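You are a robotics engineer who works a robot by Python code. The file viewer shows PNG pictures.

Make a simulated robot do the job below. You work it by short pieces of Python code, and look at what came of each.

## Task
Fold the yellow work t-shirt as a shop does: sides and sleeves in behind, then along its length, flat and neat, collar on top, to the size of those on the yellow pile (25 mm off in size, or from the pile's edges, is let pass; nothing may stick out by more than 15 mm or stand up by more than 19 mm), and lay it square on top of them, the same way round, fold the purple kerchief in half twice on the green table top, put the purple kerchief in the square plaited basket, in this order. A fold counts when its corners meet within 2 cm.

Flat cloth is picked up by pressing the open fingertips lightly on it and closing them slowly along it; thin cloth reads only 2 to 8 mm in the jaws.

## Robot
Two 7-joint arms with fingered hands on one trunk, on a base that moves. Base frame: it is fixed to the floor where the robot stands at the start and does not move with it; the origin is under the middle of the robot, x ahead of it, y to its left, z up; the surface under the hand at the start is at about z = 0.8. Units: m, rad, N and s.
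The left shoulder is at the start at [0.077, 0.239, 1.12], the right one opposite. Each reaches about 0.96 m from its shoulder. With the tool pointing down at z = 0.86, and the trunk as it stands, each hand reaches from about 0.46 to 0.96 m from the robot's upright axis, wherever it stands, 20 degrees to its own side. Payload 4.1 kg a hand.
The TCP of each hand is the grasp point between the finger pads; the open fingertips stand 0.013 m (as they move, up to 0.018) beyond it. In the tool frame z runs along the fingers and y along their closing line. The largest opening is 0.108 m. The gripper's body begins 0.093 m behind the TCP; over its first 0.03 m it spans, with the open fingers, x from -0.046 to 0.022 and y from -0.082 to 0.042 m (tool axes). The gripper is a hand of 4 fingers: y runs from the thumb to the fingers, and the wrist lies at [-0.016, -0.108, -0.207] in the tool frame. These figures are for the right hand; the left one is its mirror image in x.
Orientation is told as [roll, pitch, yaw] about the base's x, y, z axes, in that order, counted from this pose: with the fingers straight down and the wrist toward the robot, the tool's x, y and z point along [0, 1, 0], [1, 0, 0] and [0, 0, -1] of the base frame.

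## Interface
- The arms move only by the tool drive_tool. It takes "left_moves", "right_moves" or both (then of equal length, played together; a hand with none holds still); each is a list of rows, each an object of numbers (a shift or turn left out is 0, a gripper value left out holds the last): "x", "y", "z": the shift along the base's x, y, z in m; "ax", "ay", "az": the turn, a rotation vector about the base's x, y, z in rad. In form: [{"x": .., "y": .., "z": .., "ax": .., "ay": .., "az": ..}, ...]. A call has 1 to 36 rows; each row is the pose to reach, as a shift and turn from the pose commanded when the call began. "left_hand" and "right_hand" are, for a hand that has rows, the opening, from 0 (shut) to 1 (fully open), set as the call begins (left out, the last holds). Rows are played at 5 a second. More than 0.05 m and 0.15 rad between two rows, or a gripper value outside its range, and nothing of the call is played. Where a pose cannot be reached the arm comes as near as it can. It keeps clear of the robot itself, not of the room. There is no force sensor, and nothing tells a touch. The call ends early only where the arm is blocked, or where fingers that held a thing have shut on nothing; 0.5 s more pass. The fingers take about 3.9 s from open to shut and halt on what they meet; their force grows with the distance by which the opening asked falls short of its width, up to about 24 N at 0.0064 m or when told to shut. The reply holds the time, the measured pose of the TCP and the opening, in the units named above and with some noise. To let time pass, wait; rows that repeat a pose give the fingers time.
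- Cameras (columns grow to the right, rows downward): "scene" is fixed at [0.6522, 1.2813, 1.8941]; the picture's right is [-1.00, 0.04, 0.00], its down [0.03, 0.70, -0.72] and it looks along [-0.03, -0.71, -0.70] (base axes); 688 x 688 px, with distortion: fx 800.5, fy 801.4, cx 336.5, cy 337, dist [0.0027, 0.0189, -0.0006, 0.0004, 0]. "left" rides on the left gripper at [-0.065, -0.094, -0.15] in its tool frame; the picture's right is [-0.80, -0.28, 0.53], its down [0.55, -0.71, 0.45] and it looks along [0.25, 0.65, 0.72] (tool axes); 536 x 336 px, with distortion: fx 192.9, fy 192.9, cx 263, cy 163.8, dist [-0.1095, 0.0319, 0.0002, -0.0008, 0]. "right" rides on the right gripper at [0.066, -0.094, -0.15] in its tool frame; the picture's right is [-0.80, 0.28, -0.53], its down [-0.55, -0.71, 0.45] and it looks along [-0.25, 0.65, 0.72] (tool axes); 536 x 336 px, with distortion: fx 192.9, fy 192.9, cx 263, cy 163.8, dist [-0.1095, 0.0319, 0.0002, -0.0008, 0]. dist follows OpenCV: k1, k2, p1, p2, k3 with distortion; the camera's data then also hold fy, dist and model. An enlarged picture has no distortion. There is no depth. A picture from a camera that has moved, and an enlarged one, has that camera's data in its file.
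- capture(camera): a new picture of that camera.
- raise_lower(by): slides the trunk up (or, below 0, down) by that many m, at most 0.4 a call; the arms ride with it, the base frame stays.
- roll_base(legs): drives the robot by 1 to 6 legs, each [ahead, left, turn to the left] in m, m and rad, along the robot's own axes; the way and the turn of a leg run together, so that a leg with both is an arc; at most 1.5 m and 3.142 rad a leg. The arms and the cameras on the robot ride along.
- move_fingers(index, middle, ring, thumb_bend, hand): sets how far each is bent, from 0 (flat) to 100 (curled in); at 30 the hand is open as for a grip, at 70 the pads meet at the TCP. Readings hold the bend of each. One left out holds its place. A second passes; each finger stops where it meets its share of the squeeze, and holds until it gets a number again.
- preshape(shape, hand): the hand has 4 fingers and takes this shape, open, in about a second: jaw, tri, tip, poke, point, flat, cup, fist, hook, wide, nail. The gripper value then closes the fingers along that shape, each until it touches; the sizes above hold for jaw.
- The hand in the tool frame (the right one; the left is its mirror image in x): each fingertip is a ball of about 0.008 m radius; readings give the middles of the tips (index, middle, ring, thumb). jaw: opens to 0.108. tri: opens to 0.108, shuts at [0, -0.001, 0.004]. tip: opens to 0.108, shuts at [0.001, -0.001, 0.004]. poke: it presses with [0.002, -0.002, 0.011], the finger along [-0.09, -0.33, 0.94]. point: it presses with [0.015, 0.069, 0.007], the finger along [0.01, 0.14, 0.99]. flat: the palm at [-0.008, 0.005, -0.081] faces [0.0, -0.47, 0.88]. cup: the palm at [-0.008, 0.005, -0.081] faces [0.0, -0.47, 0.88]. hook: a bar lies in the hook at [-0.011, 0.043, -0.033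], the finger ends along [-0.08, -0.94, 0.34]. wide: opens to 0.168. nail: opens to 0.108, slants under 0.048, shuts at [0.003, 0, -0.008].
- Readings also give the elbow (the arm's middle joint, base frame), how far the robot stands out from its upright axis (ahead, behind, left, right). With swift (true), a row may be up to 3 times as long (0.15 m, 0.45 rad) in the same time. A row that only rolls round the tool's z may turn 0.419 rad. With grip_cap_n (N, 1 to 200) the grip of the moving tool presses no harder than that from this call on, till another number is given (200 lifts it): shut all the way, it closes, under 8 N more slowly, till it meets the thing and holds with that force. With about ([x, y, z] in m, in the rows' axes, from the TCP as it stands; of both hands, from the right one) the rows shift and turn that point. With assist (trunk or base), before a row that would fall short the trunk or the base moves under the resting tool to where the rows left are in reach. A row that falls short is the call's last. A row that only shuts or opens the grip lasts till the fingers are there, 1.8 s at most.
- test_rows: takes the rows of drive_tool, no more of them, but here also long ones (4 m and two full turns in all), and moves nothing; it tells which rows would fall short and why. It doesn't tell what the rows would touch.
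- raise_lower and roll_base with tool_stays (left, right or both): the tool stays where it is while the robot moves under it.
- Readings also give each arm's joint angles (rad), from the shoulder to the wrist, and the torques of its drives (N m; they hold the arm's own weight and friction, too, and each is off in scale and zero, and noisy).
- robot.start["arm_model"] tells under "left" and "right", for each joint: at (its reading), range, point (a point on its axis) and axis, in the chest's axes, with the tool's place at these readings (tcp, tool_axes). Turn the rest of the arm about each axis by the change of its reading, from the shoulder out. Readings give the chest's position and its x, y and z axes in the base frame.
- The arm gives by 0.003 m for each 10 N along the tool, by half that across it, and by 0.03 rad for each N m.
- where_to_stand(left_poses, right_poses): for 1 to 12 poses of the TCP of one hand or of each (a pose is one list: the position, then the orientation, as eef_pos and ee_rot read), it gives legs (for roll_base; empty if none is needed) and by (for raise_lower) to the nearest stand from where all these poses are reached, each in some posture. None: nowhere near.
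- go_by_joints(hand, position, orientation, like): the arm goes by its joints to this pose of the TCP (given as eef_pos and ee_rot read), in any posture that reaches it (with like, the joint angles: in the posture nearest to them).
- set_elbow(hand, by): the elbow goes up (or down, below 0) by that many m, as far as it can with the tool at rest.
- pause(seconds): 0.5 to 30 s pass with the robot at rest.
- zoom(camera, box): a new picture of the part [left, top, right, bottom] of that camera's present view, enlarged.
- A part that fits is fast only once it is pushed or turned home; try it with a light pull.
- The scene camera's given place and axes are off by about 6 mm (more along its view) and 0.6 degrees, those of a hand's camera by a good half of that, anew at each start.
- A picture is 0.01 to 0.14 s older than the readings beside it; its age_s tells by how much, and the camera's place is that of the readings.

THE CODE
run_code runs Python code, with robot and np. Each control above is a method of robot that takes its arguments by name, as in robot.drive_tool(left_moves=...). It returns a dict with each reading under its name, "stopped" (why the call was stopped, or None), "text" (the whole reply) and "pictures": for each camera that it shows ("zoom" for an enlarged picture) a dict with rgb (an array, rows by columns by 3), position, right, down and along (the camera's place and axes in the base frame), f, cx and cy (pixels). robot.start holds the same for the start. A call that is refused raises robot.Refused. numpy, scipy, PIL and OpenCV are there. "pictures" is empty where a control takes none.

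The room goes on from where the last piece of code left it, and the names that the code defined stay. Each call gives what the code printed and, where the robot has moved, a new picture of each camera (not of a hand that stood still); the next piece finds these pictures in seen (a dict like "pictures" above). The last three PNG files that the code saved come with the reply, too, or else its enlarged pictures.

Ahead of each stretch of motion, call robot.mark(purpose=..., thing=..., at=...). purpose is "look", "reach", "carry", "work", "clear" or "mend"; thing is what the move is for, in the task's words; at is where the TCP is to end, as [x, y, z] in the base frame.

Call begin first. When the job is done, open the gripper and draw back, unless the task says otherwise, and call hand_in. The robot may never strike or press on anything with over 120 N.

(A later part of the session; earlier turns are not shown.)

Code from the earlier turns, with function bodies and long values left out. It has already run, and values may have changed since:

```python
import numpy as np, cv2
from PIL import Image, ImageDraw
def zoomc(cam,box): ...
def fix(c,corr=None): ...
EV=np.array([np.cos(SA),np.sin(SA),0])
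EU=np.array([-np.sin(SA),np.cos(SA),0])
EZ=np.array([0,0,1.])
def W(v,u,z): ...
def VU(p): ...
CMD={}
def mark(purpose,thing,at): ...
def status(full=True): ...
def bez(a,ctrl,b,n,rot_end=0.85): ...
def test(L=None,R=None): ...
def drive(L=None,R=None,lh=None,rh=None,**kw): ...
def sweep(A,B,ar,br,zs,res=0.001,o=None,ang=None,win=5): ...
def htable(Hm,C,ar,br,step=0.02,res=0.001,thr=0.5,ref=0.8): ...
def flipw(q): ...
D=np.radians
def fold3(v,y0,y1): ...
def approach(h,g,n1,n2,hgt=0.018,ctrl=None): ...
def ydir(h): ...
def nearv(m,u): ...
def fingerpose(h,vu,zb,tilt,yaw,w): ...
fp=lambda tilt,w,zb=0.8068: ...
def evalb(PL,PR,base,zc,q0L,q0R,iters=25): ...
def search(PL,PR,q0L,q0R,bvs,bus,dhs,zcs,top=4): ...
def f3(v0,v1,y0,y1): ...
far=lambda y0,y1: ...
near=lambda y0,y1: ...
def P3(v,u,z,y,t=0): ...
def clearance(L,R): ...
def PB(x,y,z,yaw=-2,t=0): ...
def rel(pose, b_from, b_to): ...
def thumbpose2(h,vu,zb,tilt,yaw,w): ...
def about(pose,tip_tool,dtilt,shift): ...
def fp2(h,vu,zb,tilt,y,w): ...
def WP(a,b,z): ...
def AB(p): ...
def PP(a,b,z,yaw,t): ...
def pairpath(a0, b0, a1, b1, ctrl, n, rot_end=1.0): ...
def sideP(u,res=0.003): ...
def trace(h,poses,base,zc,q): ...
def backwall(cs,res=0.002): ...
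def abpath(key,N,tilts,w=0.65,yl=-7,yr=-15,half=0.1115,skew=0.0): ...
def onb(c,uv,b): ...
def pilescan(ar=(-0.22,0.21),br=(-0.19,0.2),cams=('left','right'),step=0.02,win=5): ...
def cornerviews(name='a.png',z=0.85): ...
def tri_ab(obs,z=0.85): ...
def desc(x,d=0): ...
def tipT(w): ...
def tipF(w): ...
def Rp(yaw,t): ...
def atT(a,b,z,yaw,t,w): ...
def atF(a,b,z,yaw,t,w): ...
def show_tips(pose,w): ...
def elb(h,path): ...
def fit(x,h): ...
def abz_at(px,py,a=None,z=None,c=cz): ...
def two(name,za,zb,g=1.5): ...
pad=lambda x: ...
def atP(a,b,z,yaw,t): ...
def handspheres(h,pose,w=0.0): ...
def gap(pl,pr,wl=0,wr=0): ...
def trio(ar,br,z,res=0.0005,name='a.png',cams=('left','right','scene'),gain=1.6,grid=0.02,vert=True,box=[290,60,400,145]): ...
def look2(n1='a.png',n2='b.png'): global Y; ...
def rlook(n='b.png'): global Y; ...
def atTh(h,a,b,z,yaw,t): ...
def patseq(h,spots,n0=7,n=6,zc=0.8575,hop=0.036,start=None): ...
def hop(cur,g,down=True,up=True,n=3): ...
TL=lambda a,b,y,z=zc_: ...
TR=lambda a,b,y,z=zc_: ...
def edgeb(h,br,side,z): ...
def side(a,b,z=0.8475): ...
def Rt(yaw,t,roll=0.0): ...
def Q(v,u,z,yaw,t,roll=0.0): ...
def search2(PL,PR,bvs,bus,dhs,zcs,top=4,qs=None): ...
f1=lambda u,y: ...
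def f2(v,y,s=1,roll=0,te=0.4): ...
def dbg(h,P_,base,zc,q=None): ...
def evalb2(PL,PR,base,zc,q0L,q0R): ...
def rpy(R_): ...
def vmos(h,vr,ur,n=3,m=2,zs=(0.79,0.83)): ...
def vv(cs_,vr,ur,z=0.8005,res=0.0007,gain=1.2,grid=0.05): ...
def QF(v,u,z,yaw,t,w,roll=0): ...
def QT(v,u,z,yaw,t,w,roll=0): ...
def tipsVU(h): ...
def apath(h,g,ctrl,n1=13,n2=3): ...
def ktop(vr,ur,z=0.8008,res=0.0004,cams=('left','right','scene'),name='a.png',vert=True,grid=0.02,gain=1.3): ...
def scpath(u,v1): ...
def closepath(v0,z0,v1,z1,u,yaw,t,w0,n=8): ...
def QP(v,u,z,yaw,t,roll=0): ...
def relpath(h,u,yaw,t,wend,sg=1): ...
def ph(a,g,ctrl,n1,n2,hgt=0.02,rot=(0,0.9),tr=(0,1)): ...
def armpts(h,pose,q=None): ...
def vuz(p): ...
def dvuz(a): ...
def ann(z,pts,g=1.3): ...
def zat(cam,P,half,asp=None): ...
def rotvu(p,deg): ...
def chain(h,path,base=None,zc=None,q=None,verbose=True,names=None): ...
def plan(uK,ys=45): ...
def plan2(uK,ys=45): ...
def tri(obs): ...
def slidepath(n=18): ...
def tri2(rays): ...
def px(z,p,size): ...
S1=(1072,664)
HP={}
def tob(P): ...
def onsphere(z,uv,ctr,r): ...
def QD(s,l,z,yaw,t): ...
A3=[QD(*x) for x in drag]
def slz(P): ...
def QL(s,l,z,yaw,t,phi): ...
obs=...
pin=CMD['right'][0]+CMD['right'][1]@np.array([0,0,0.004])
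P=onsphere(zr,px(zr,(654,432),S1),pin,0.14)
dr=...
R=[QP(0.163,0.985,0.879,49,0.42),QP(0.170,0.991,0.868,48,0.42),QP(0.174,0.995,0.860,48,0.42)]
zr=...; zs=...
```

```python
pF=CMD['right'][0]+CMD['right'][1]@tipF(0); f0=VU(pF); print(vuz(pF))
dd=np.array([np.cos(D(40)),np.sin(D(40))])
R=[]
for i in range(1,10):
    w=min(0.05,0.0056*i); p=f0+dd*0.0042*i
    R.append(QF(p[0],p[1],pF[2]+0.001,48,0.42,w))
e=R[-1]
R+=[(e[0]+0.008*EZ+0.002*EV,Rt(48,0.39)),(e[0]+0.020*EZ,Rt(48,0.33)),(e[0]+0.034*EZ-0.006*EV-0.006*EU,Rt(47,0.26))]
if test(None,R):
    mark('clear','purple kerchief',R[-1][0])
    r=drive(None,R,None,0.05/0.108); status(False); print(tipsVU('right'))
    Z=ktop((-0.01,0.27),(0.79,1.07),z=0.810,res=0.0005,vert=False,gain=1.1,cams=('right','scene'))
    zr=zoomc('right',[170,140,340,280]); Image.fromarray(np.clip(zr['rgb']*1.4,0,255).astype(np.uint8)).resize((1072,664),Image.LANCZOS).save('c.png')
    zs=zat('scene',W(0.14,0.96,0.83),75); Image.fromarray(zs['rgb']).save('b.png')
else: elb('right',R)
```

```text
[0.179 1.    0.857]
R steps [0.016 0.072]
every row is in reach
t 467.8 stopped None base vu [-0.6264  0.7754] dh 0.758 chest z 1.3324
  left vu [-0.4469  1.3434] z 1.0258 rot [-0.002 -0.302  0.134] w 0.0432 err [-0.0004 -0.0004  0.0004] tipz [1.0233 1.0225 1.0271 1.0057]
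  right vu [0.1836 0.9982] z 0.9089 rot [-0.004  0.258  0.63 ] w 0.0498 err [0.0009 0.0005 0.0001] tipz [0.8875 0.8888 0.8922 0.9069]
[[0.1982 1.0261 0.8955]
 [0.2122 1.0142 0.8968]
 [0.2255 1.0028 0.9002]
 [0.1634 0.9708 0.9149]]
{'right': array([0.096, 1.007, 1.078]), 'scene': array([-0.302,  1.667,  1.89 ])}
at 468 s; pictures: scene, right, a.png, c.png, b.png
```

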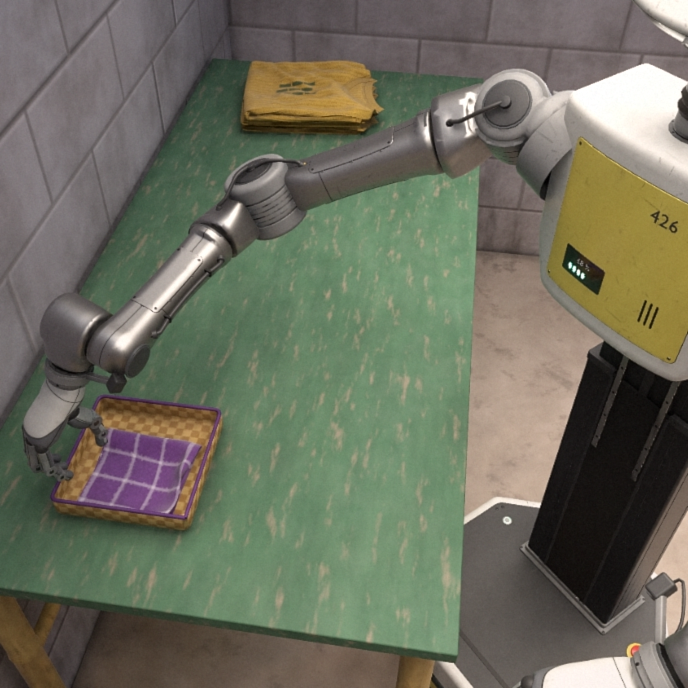

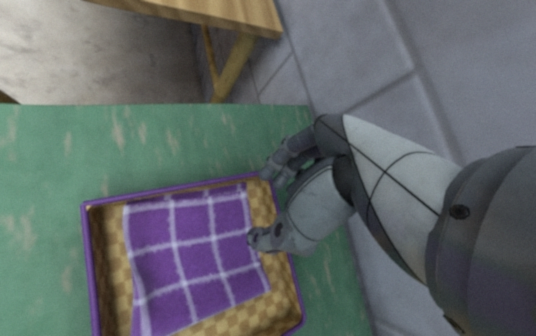

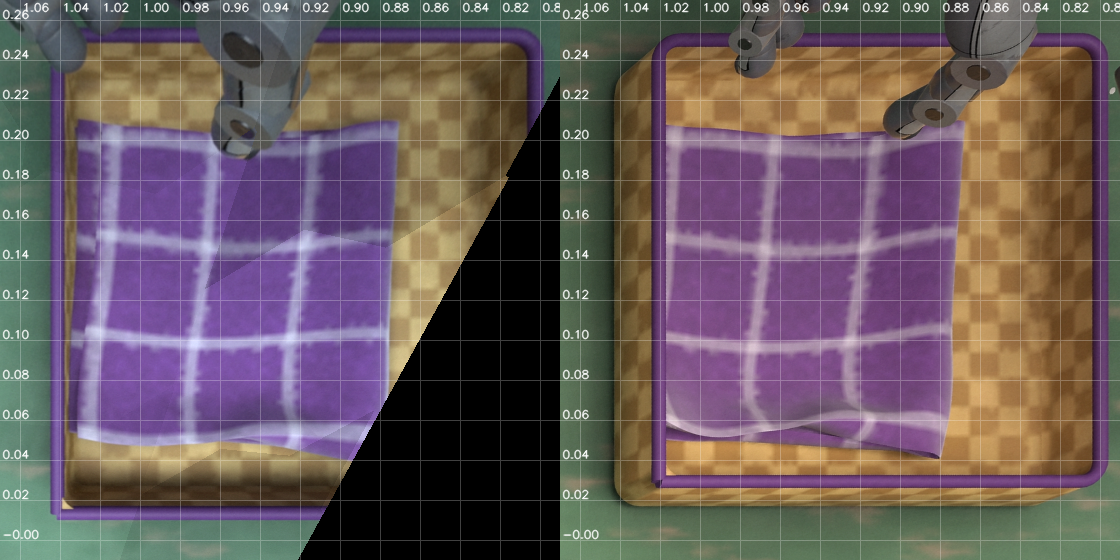

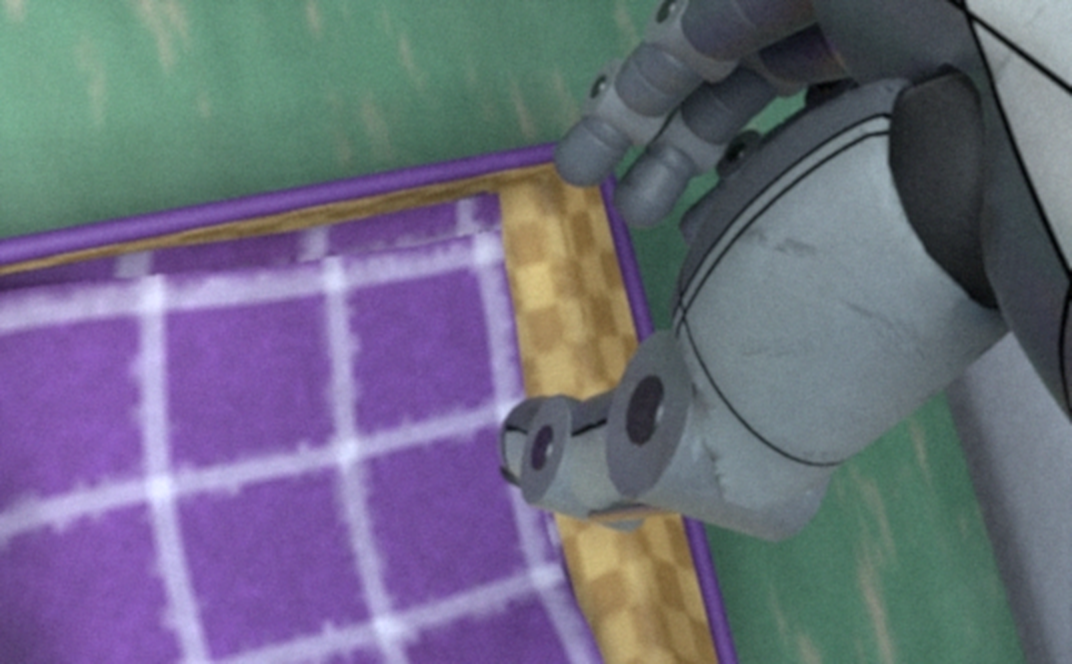

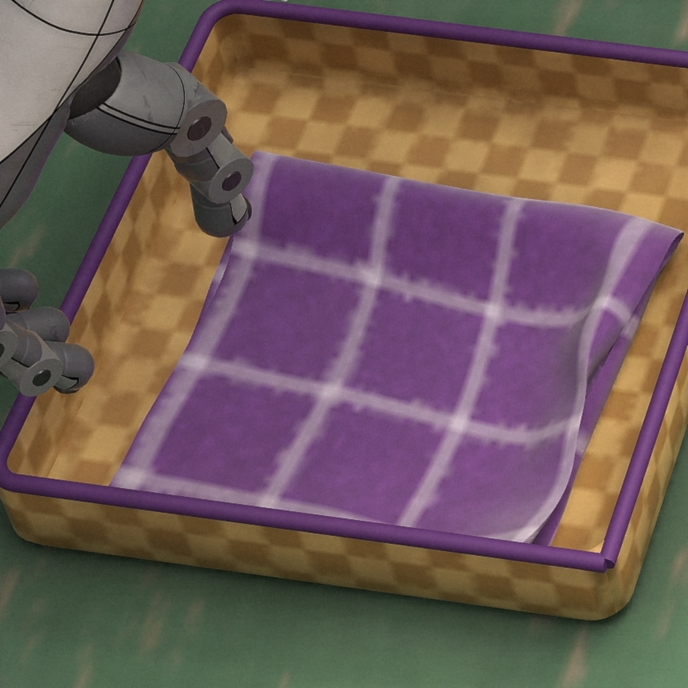

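```python
z1=zat('right',W(0.203,1.02,0.808),28); z2=zat('right',W(0.06,1.02,0.812),28)
Image.fromarray(np.clip(z1['rgb']*1.4,0,255).astype(np.uint8)).resize((1340,830),Image.LANCZOS).save('a.png')
Image.fromarray(np.clip(z2['rgb']*1.4,0,255).astype(np.uint8)).resize((1340,830),Image.LANCZOS).save('c.png')
Image.fromarray(vv([z1],(0.17,0.23),(0.99,1.05),0.807,0.0001,1.5,0.01)).save('b.png')
vr=(0.03,0.22); ur=(0.87,1.04)
Hm,C=sweep(Z['right'],Z['scene'],vr,ur,np.arange(0.798,0.840,0.001),win=4); htable(Hm,C,vr,ur,step=0.01,thr=0.55)
```

```text
1035 1025 1015 1005  995  985  975  965  955  945  935  925  915  905  895  885  875
  215   38    .    .    7    5    5    6    6    .   14    2   10    8    2   23    .   34
  205   38   39   10   10    3    5    6   -2    .   18    .    7   10    4   -2   16    4
  195   39    .    9   10    7    7    7    9    .    .    5    5   12   13    4   19    9
  185   20   19    9    9    9    8    9   10    9   10   10   10   12   13   21   21    9
  175   19   39   10    9    9    8    9    9    9   23   10   12   12   13   24   20   17
  165   38   39   11    9    8    7    8    9    8    1    8   11   12   12   12   20   17
  155   38   39   10    8    6    6    7    8    7    5    6    6   11   12   13   17   12
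  145   38   39   11    8    5    6    6    7    6    4    6    5   10    9   15   16   15
  135   21   19   11   10    7    7    8    8    7    4    7    9   10    9   16   16    4
  125   38   38   13   10    7    8    8    9    8    7    9   10   10    8   19   16    4
  115   39   39   13    7    6    8    8    8    8    7    8   10   10   10   14   17   15
  105   32   18    .    6    5    5    8    8    4    4    4    8    7    8   13   16   15
   95    4    1    0    7    6    5    7    6    5    5    5    8    8    9   13   16   16
   85   25    1    2    8    8    8    8    8    7    7   10   10   10   11   18   22    2
   75   23   23    3    .    8    9    9    9    9    9   12   12   12   20   19   34   20
   65   26    5    4   20   17   13   13   15   20   22   19   20   22   22   21    .    .
   55   32    3   23   19   18   18   19   22   22   23   25   24   24   23   22    .    .
   45   32   -2   22    4    3    2    2    2    5    7    7   12   12   11    .    .    .
   35   31    .   23    6    4    7    4    3    7    4    4    5    6   10    7    .    .
at 468 s; pictures: a.png, c.png, b.png
```

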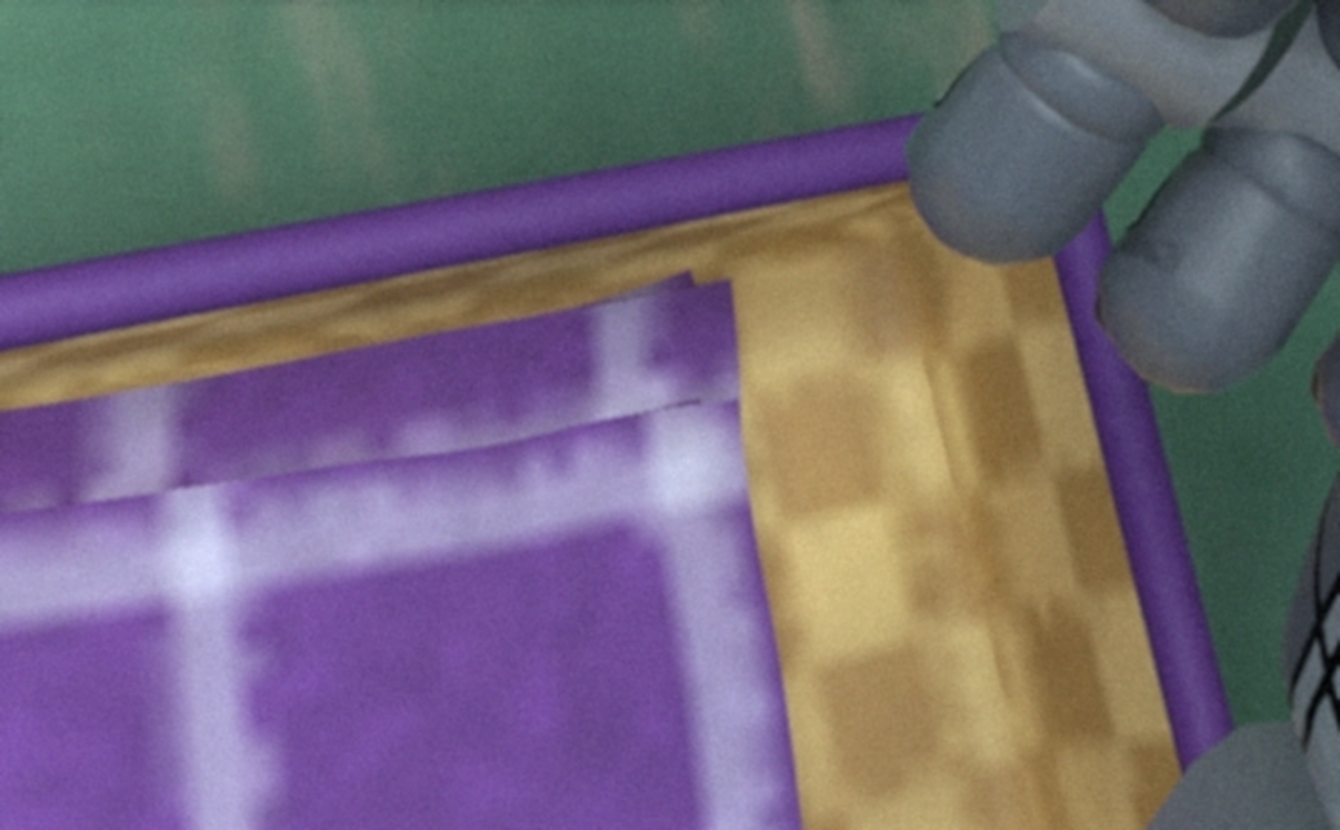

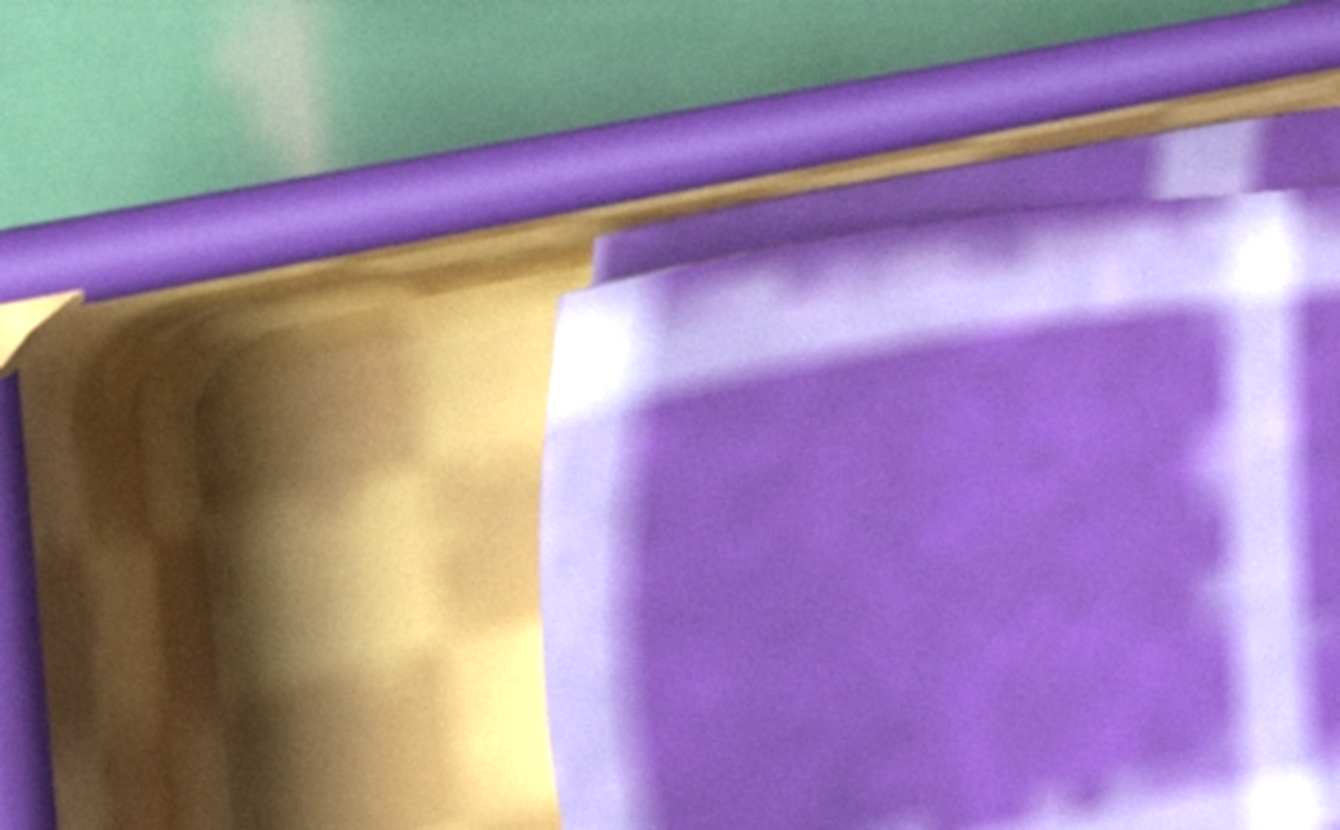

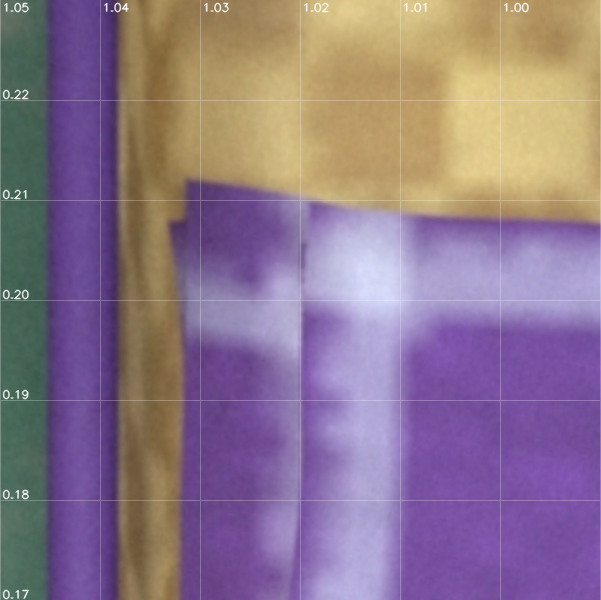

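```python
g=Q(-0.005,0.68,1.0,28,0.0)
R=bez(CMD['right'],[W(0.16,0.95,0.99),W(0.06,0.78,1.01)],g,13)
L=[CMD['left']]*len(R)
if test(L,R):
    mark('clear','purple kerchief and basket',g[0])
    r=drive(L,R,1,1); status(False)
    zs=zat('scene',W(0.13,0.94,0.82),95); Image.fromarray(zs['rgb']).save('b.png')
    zp=zoomc('scene',[225,30,405,160]); Image.fromarray(zp['rgb']).save('c.png')
    now=robot.capture(camera='scene')['pictures']['scene']['rgb']; st=robot.start['pictures']['scene']['rgb']
    Image.fromarray(np.hstack([st,now])).save('a.png')
else: elb('right',R)
```

```text
L steps [0. 0.]
R steps [0.042 0.046]
every row is in reach
t 471.5 stopped None base vu [-0.6264  0.7754] dh 0.758 chest z 1.3339
  left vu [-0.4472  1.3437] z 1.0257 rot [-0.002 -0.302  0.134] w 0.1044 err [-0.0006 -0.0001  0.0003] tipz [1.0319 1.0318 1.037  0.9974]
  right vu [-0.005   0.6802] z 1.0002 rot [0.    0.002 0.297] w 0.1059 err [0.0001 0.0002 0.0002] tipz [0.9882 0.9874 0.9921 0.9902]
at 472 s; pictures: scene, right, left, b.png, c.png, a.png
```

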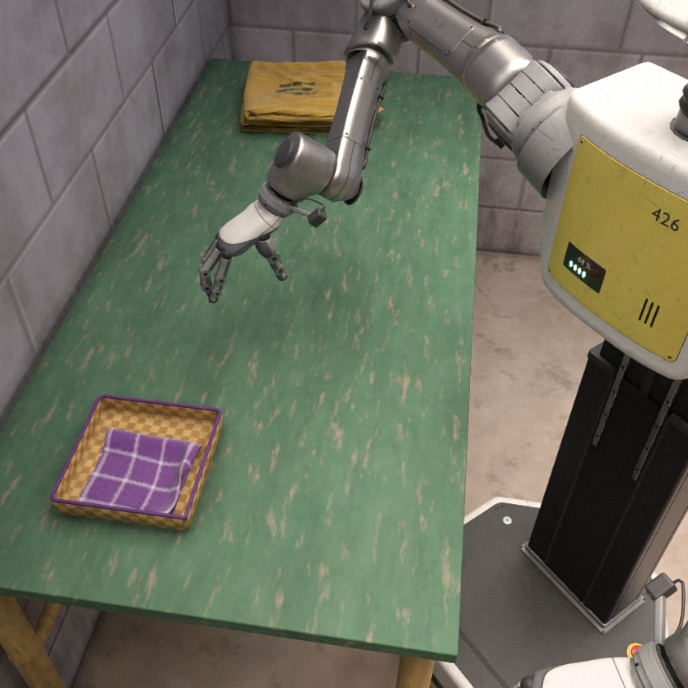

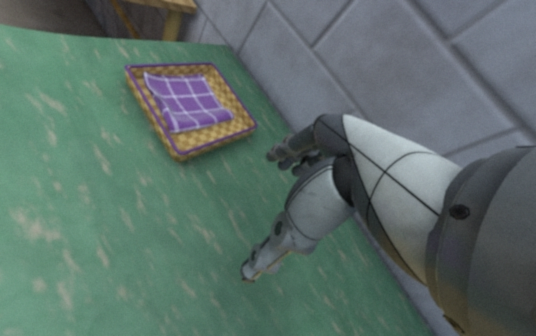

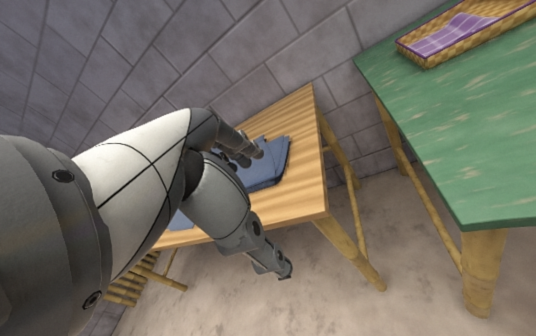

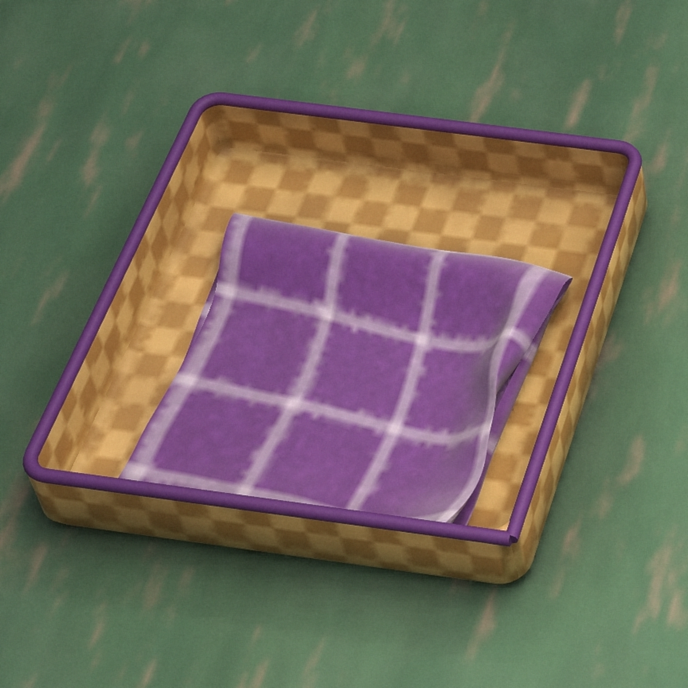

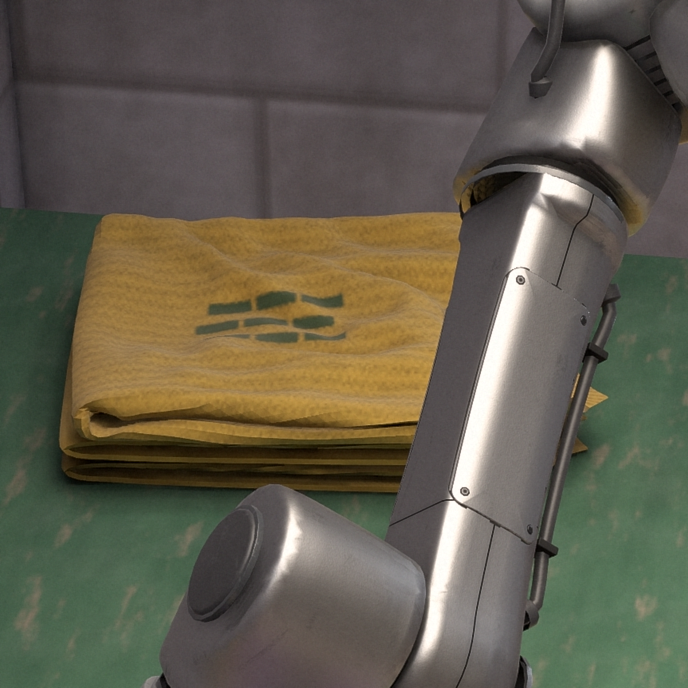

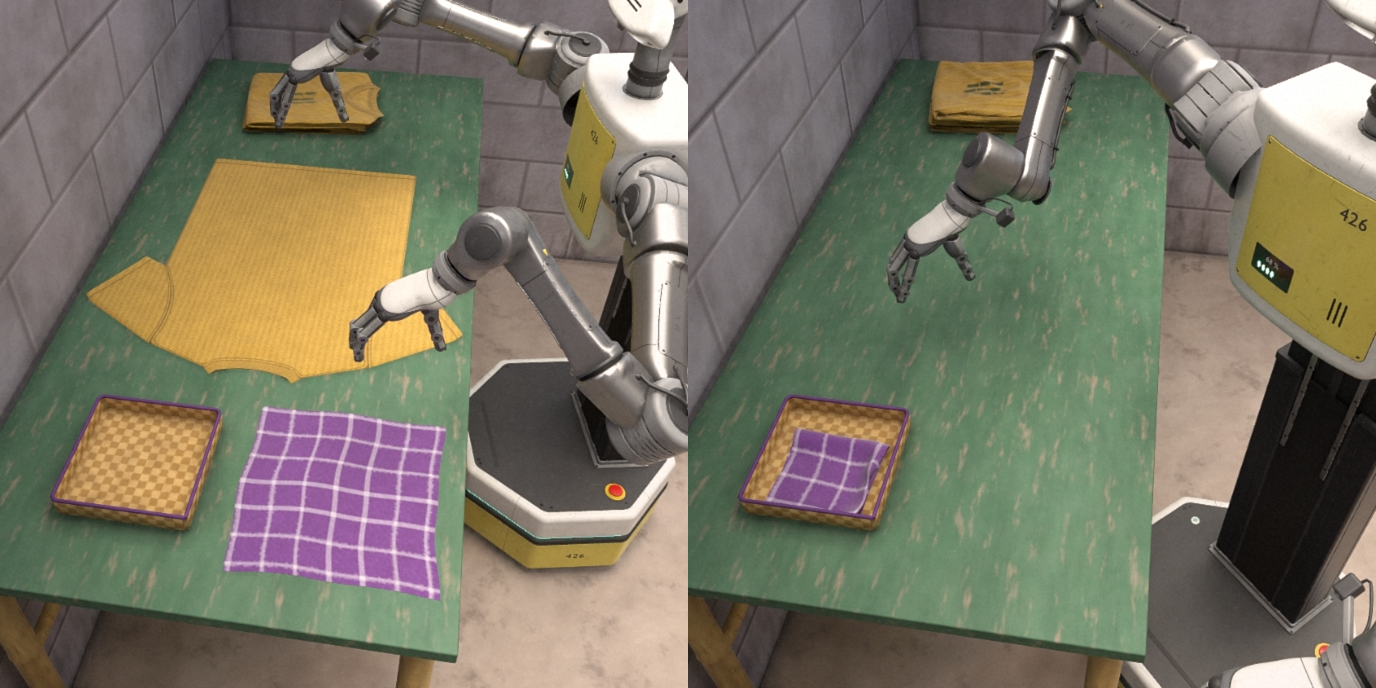

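```python
z3=zoomc('right',[115,50,270,165]); Image.fromarray(np.clip(z3['rgb']*1.4,0,255).astype(np.uint8)).resize((1340,830),Image.LANCZOS).save('a.png')
z4=zat('right',W(0.055,1.025,0.815),28); Image.fromarray(np.clip(z4['rgb']*1.4,0,255).astype(np.uint8)).resize((1340,830),Image.LANCZOS).save('b.png')
print(vuz(fix(z4)['position']))
```

```text
[-0.121  0.697  1.15 ]
at 472 s; pictures: a.png, b.png
```

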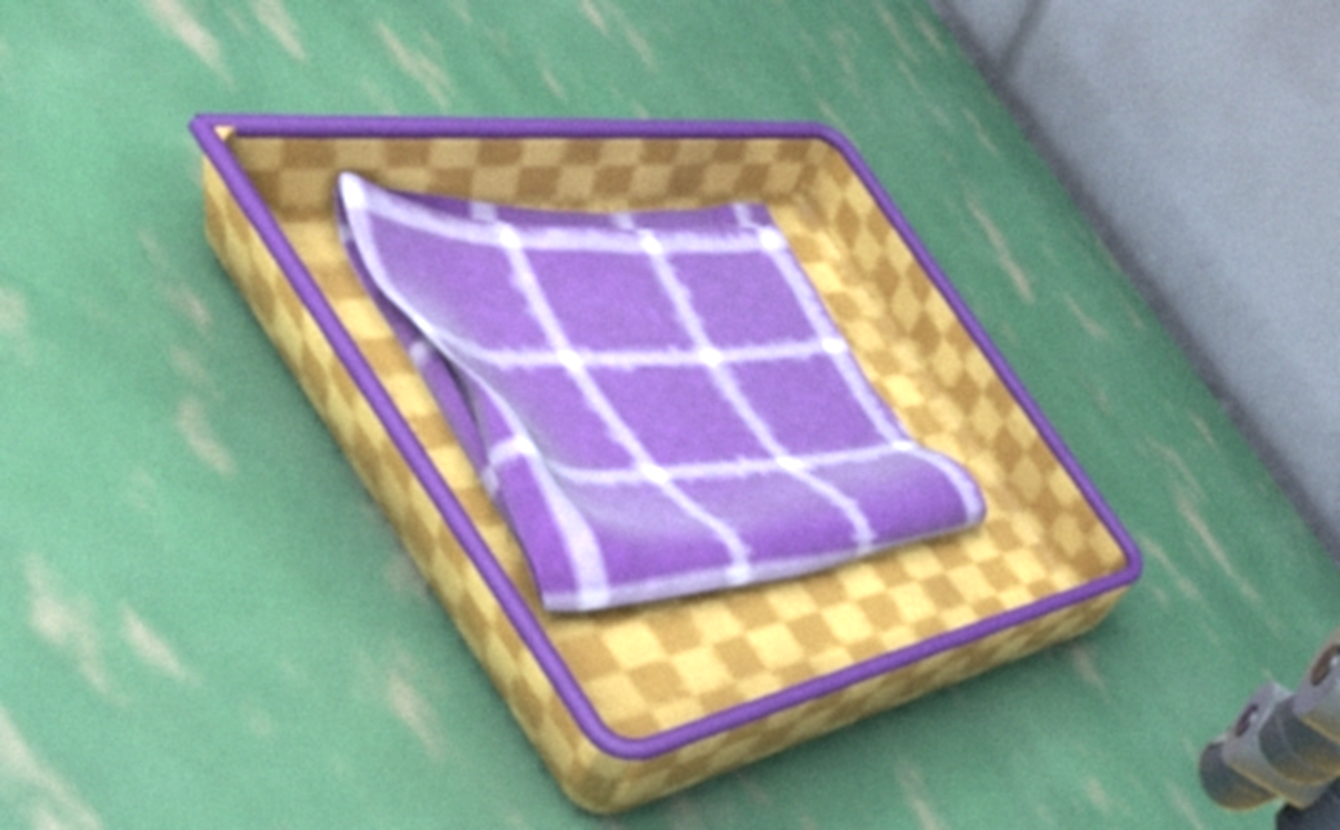

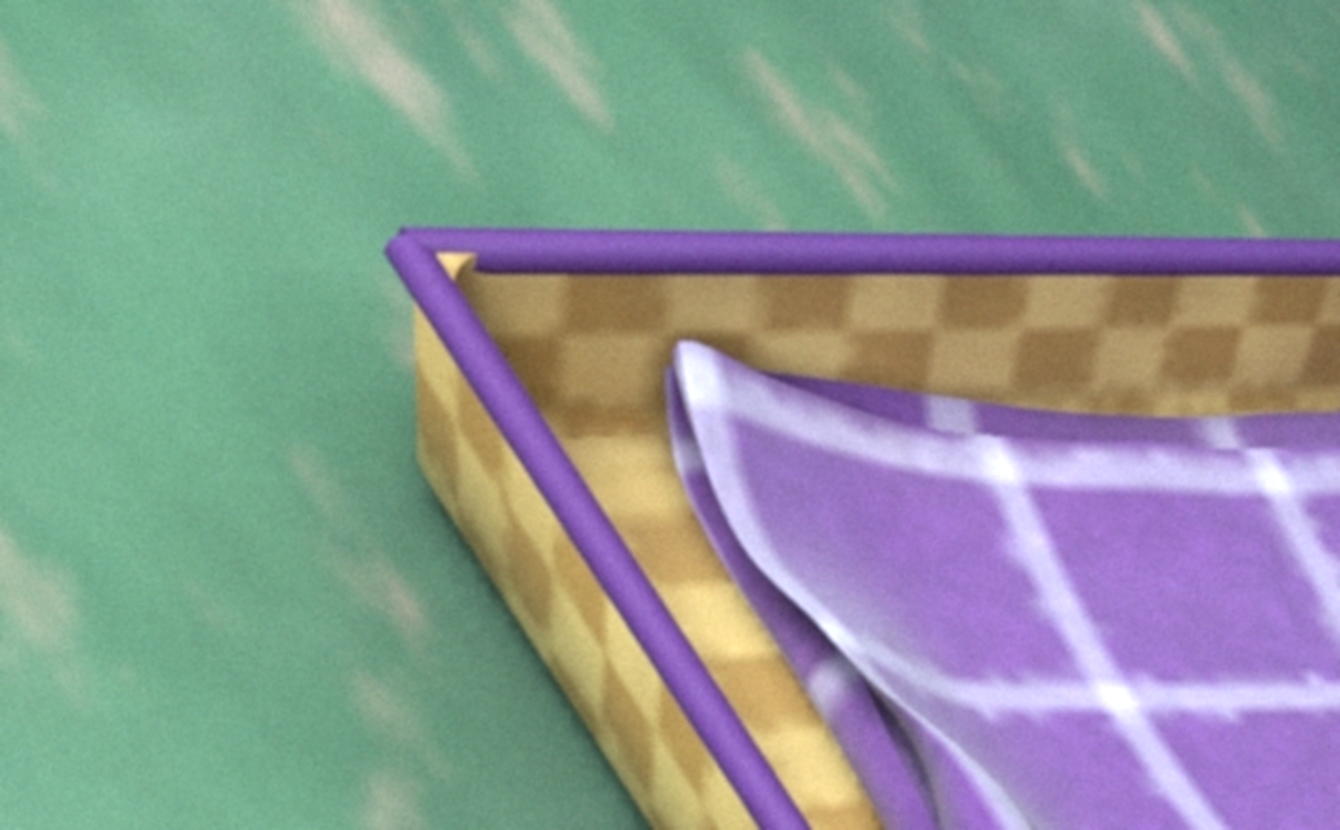

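Request:
hand_in()

```text
Handed in.
```

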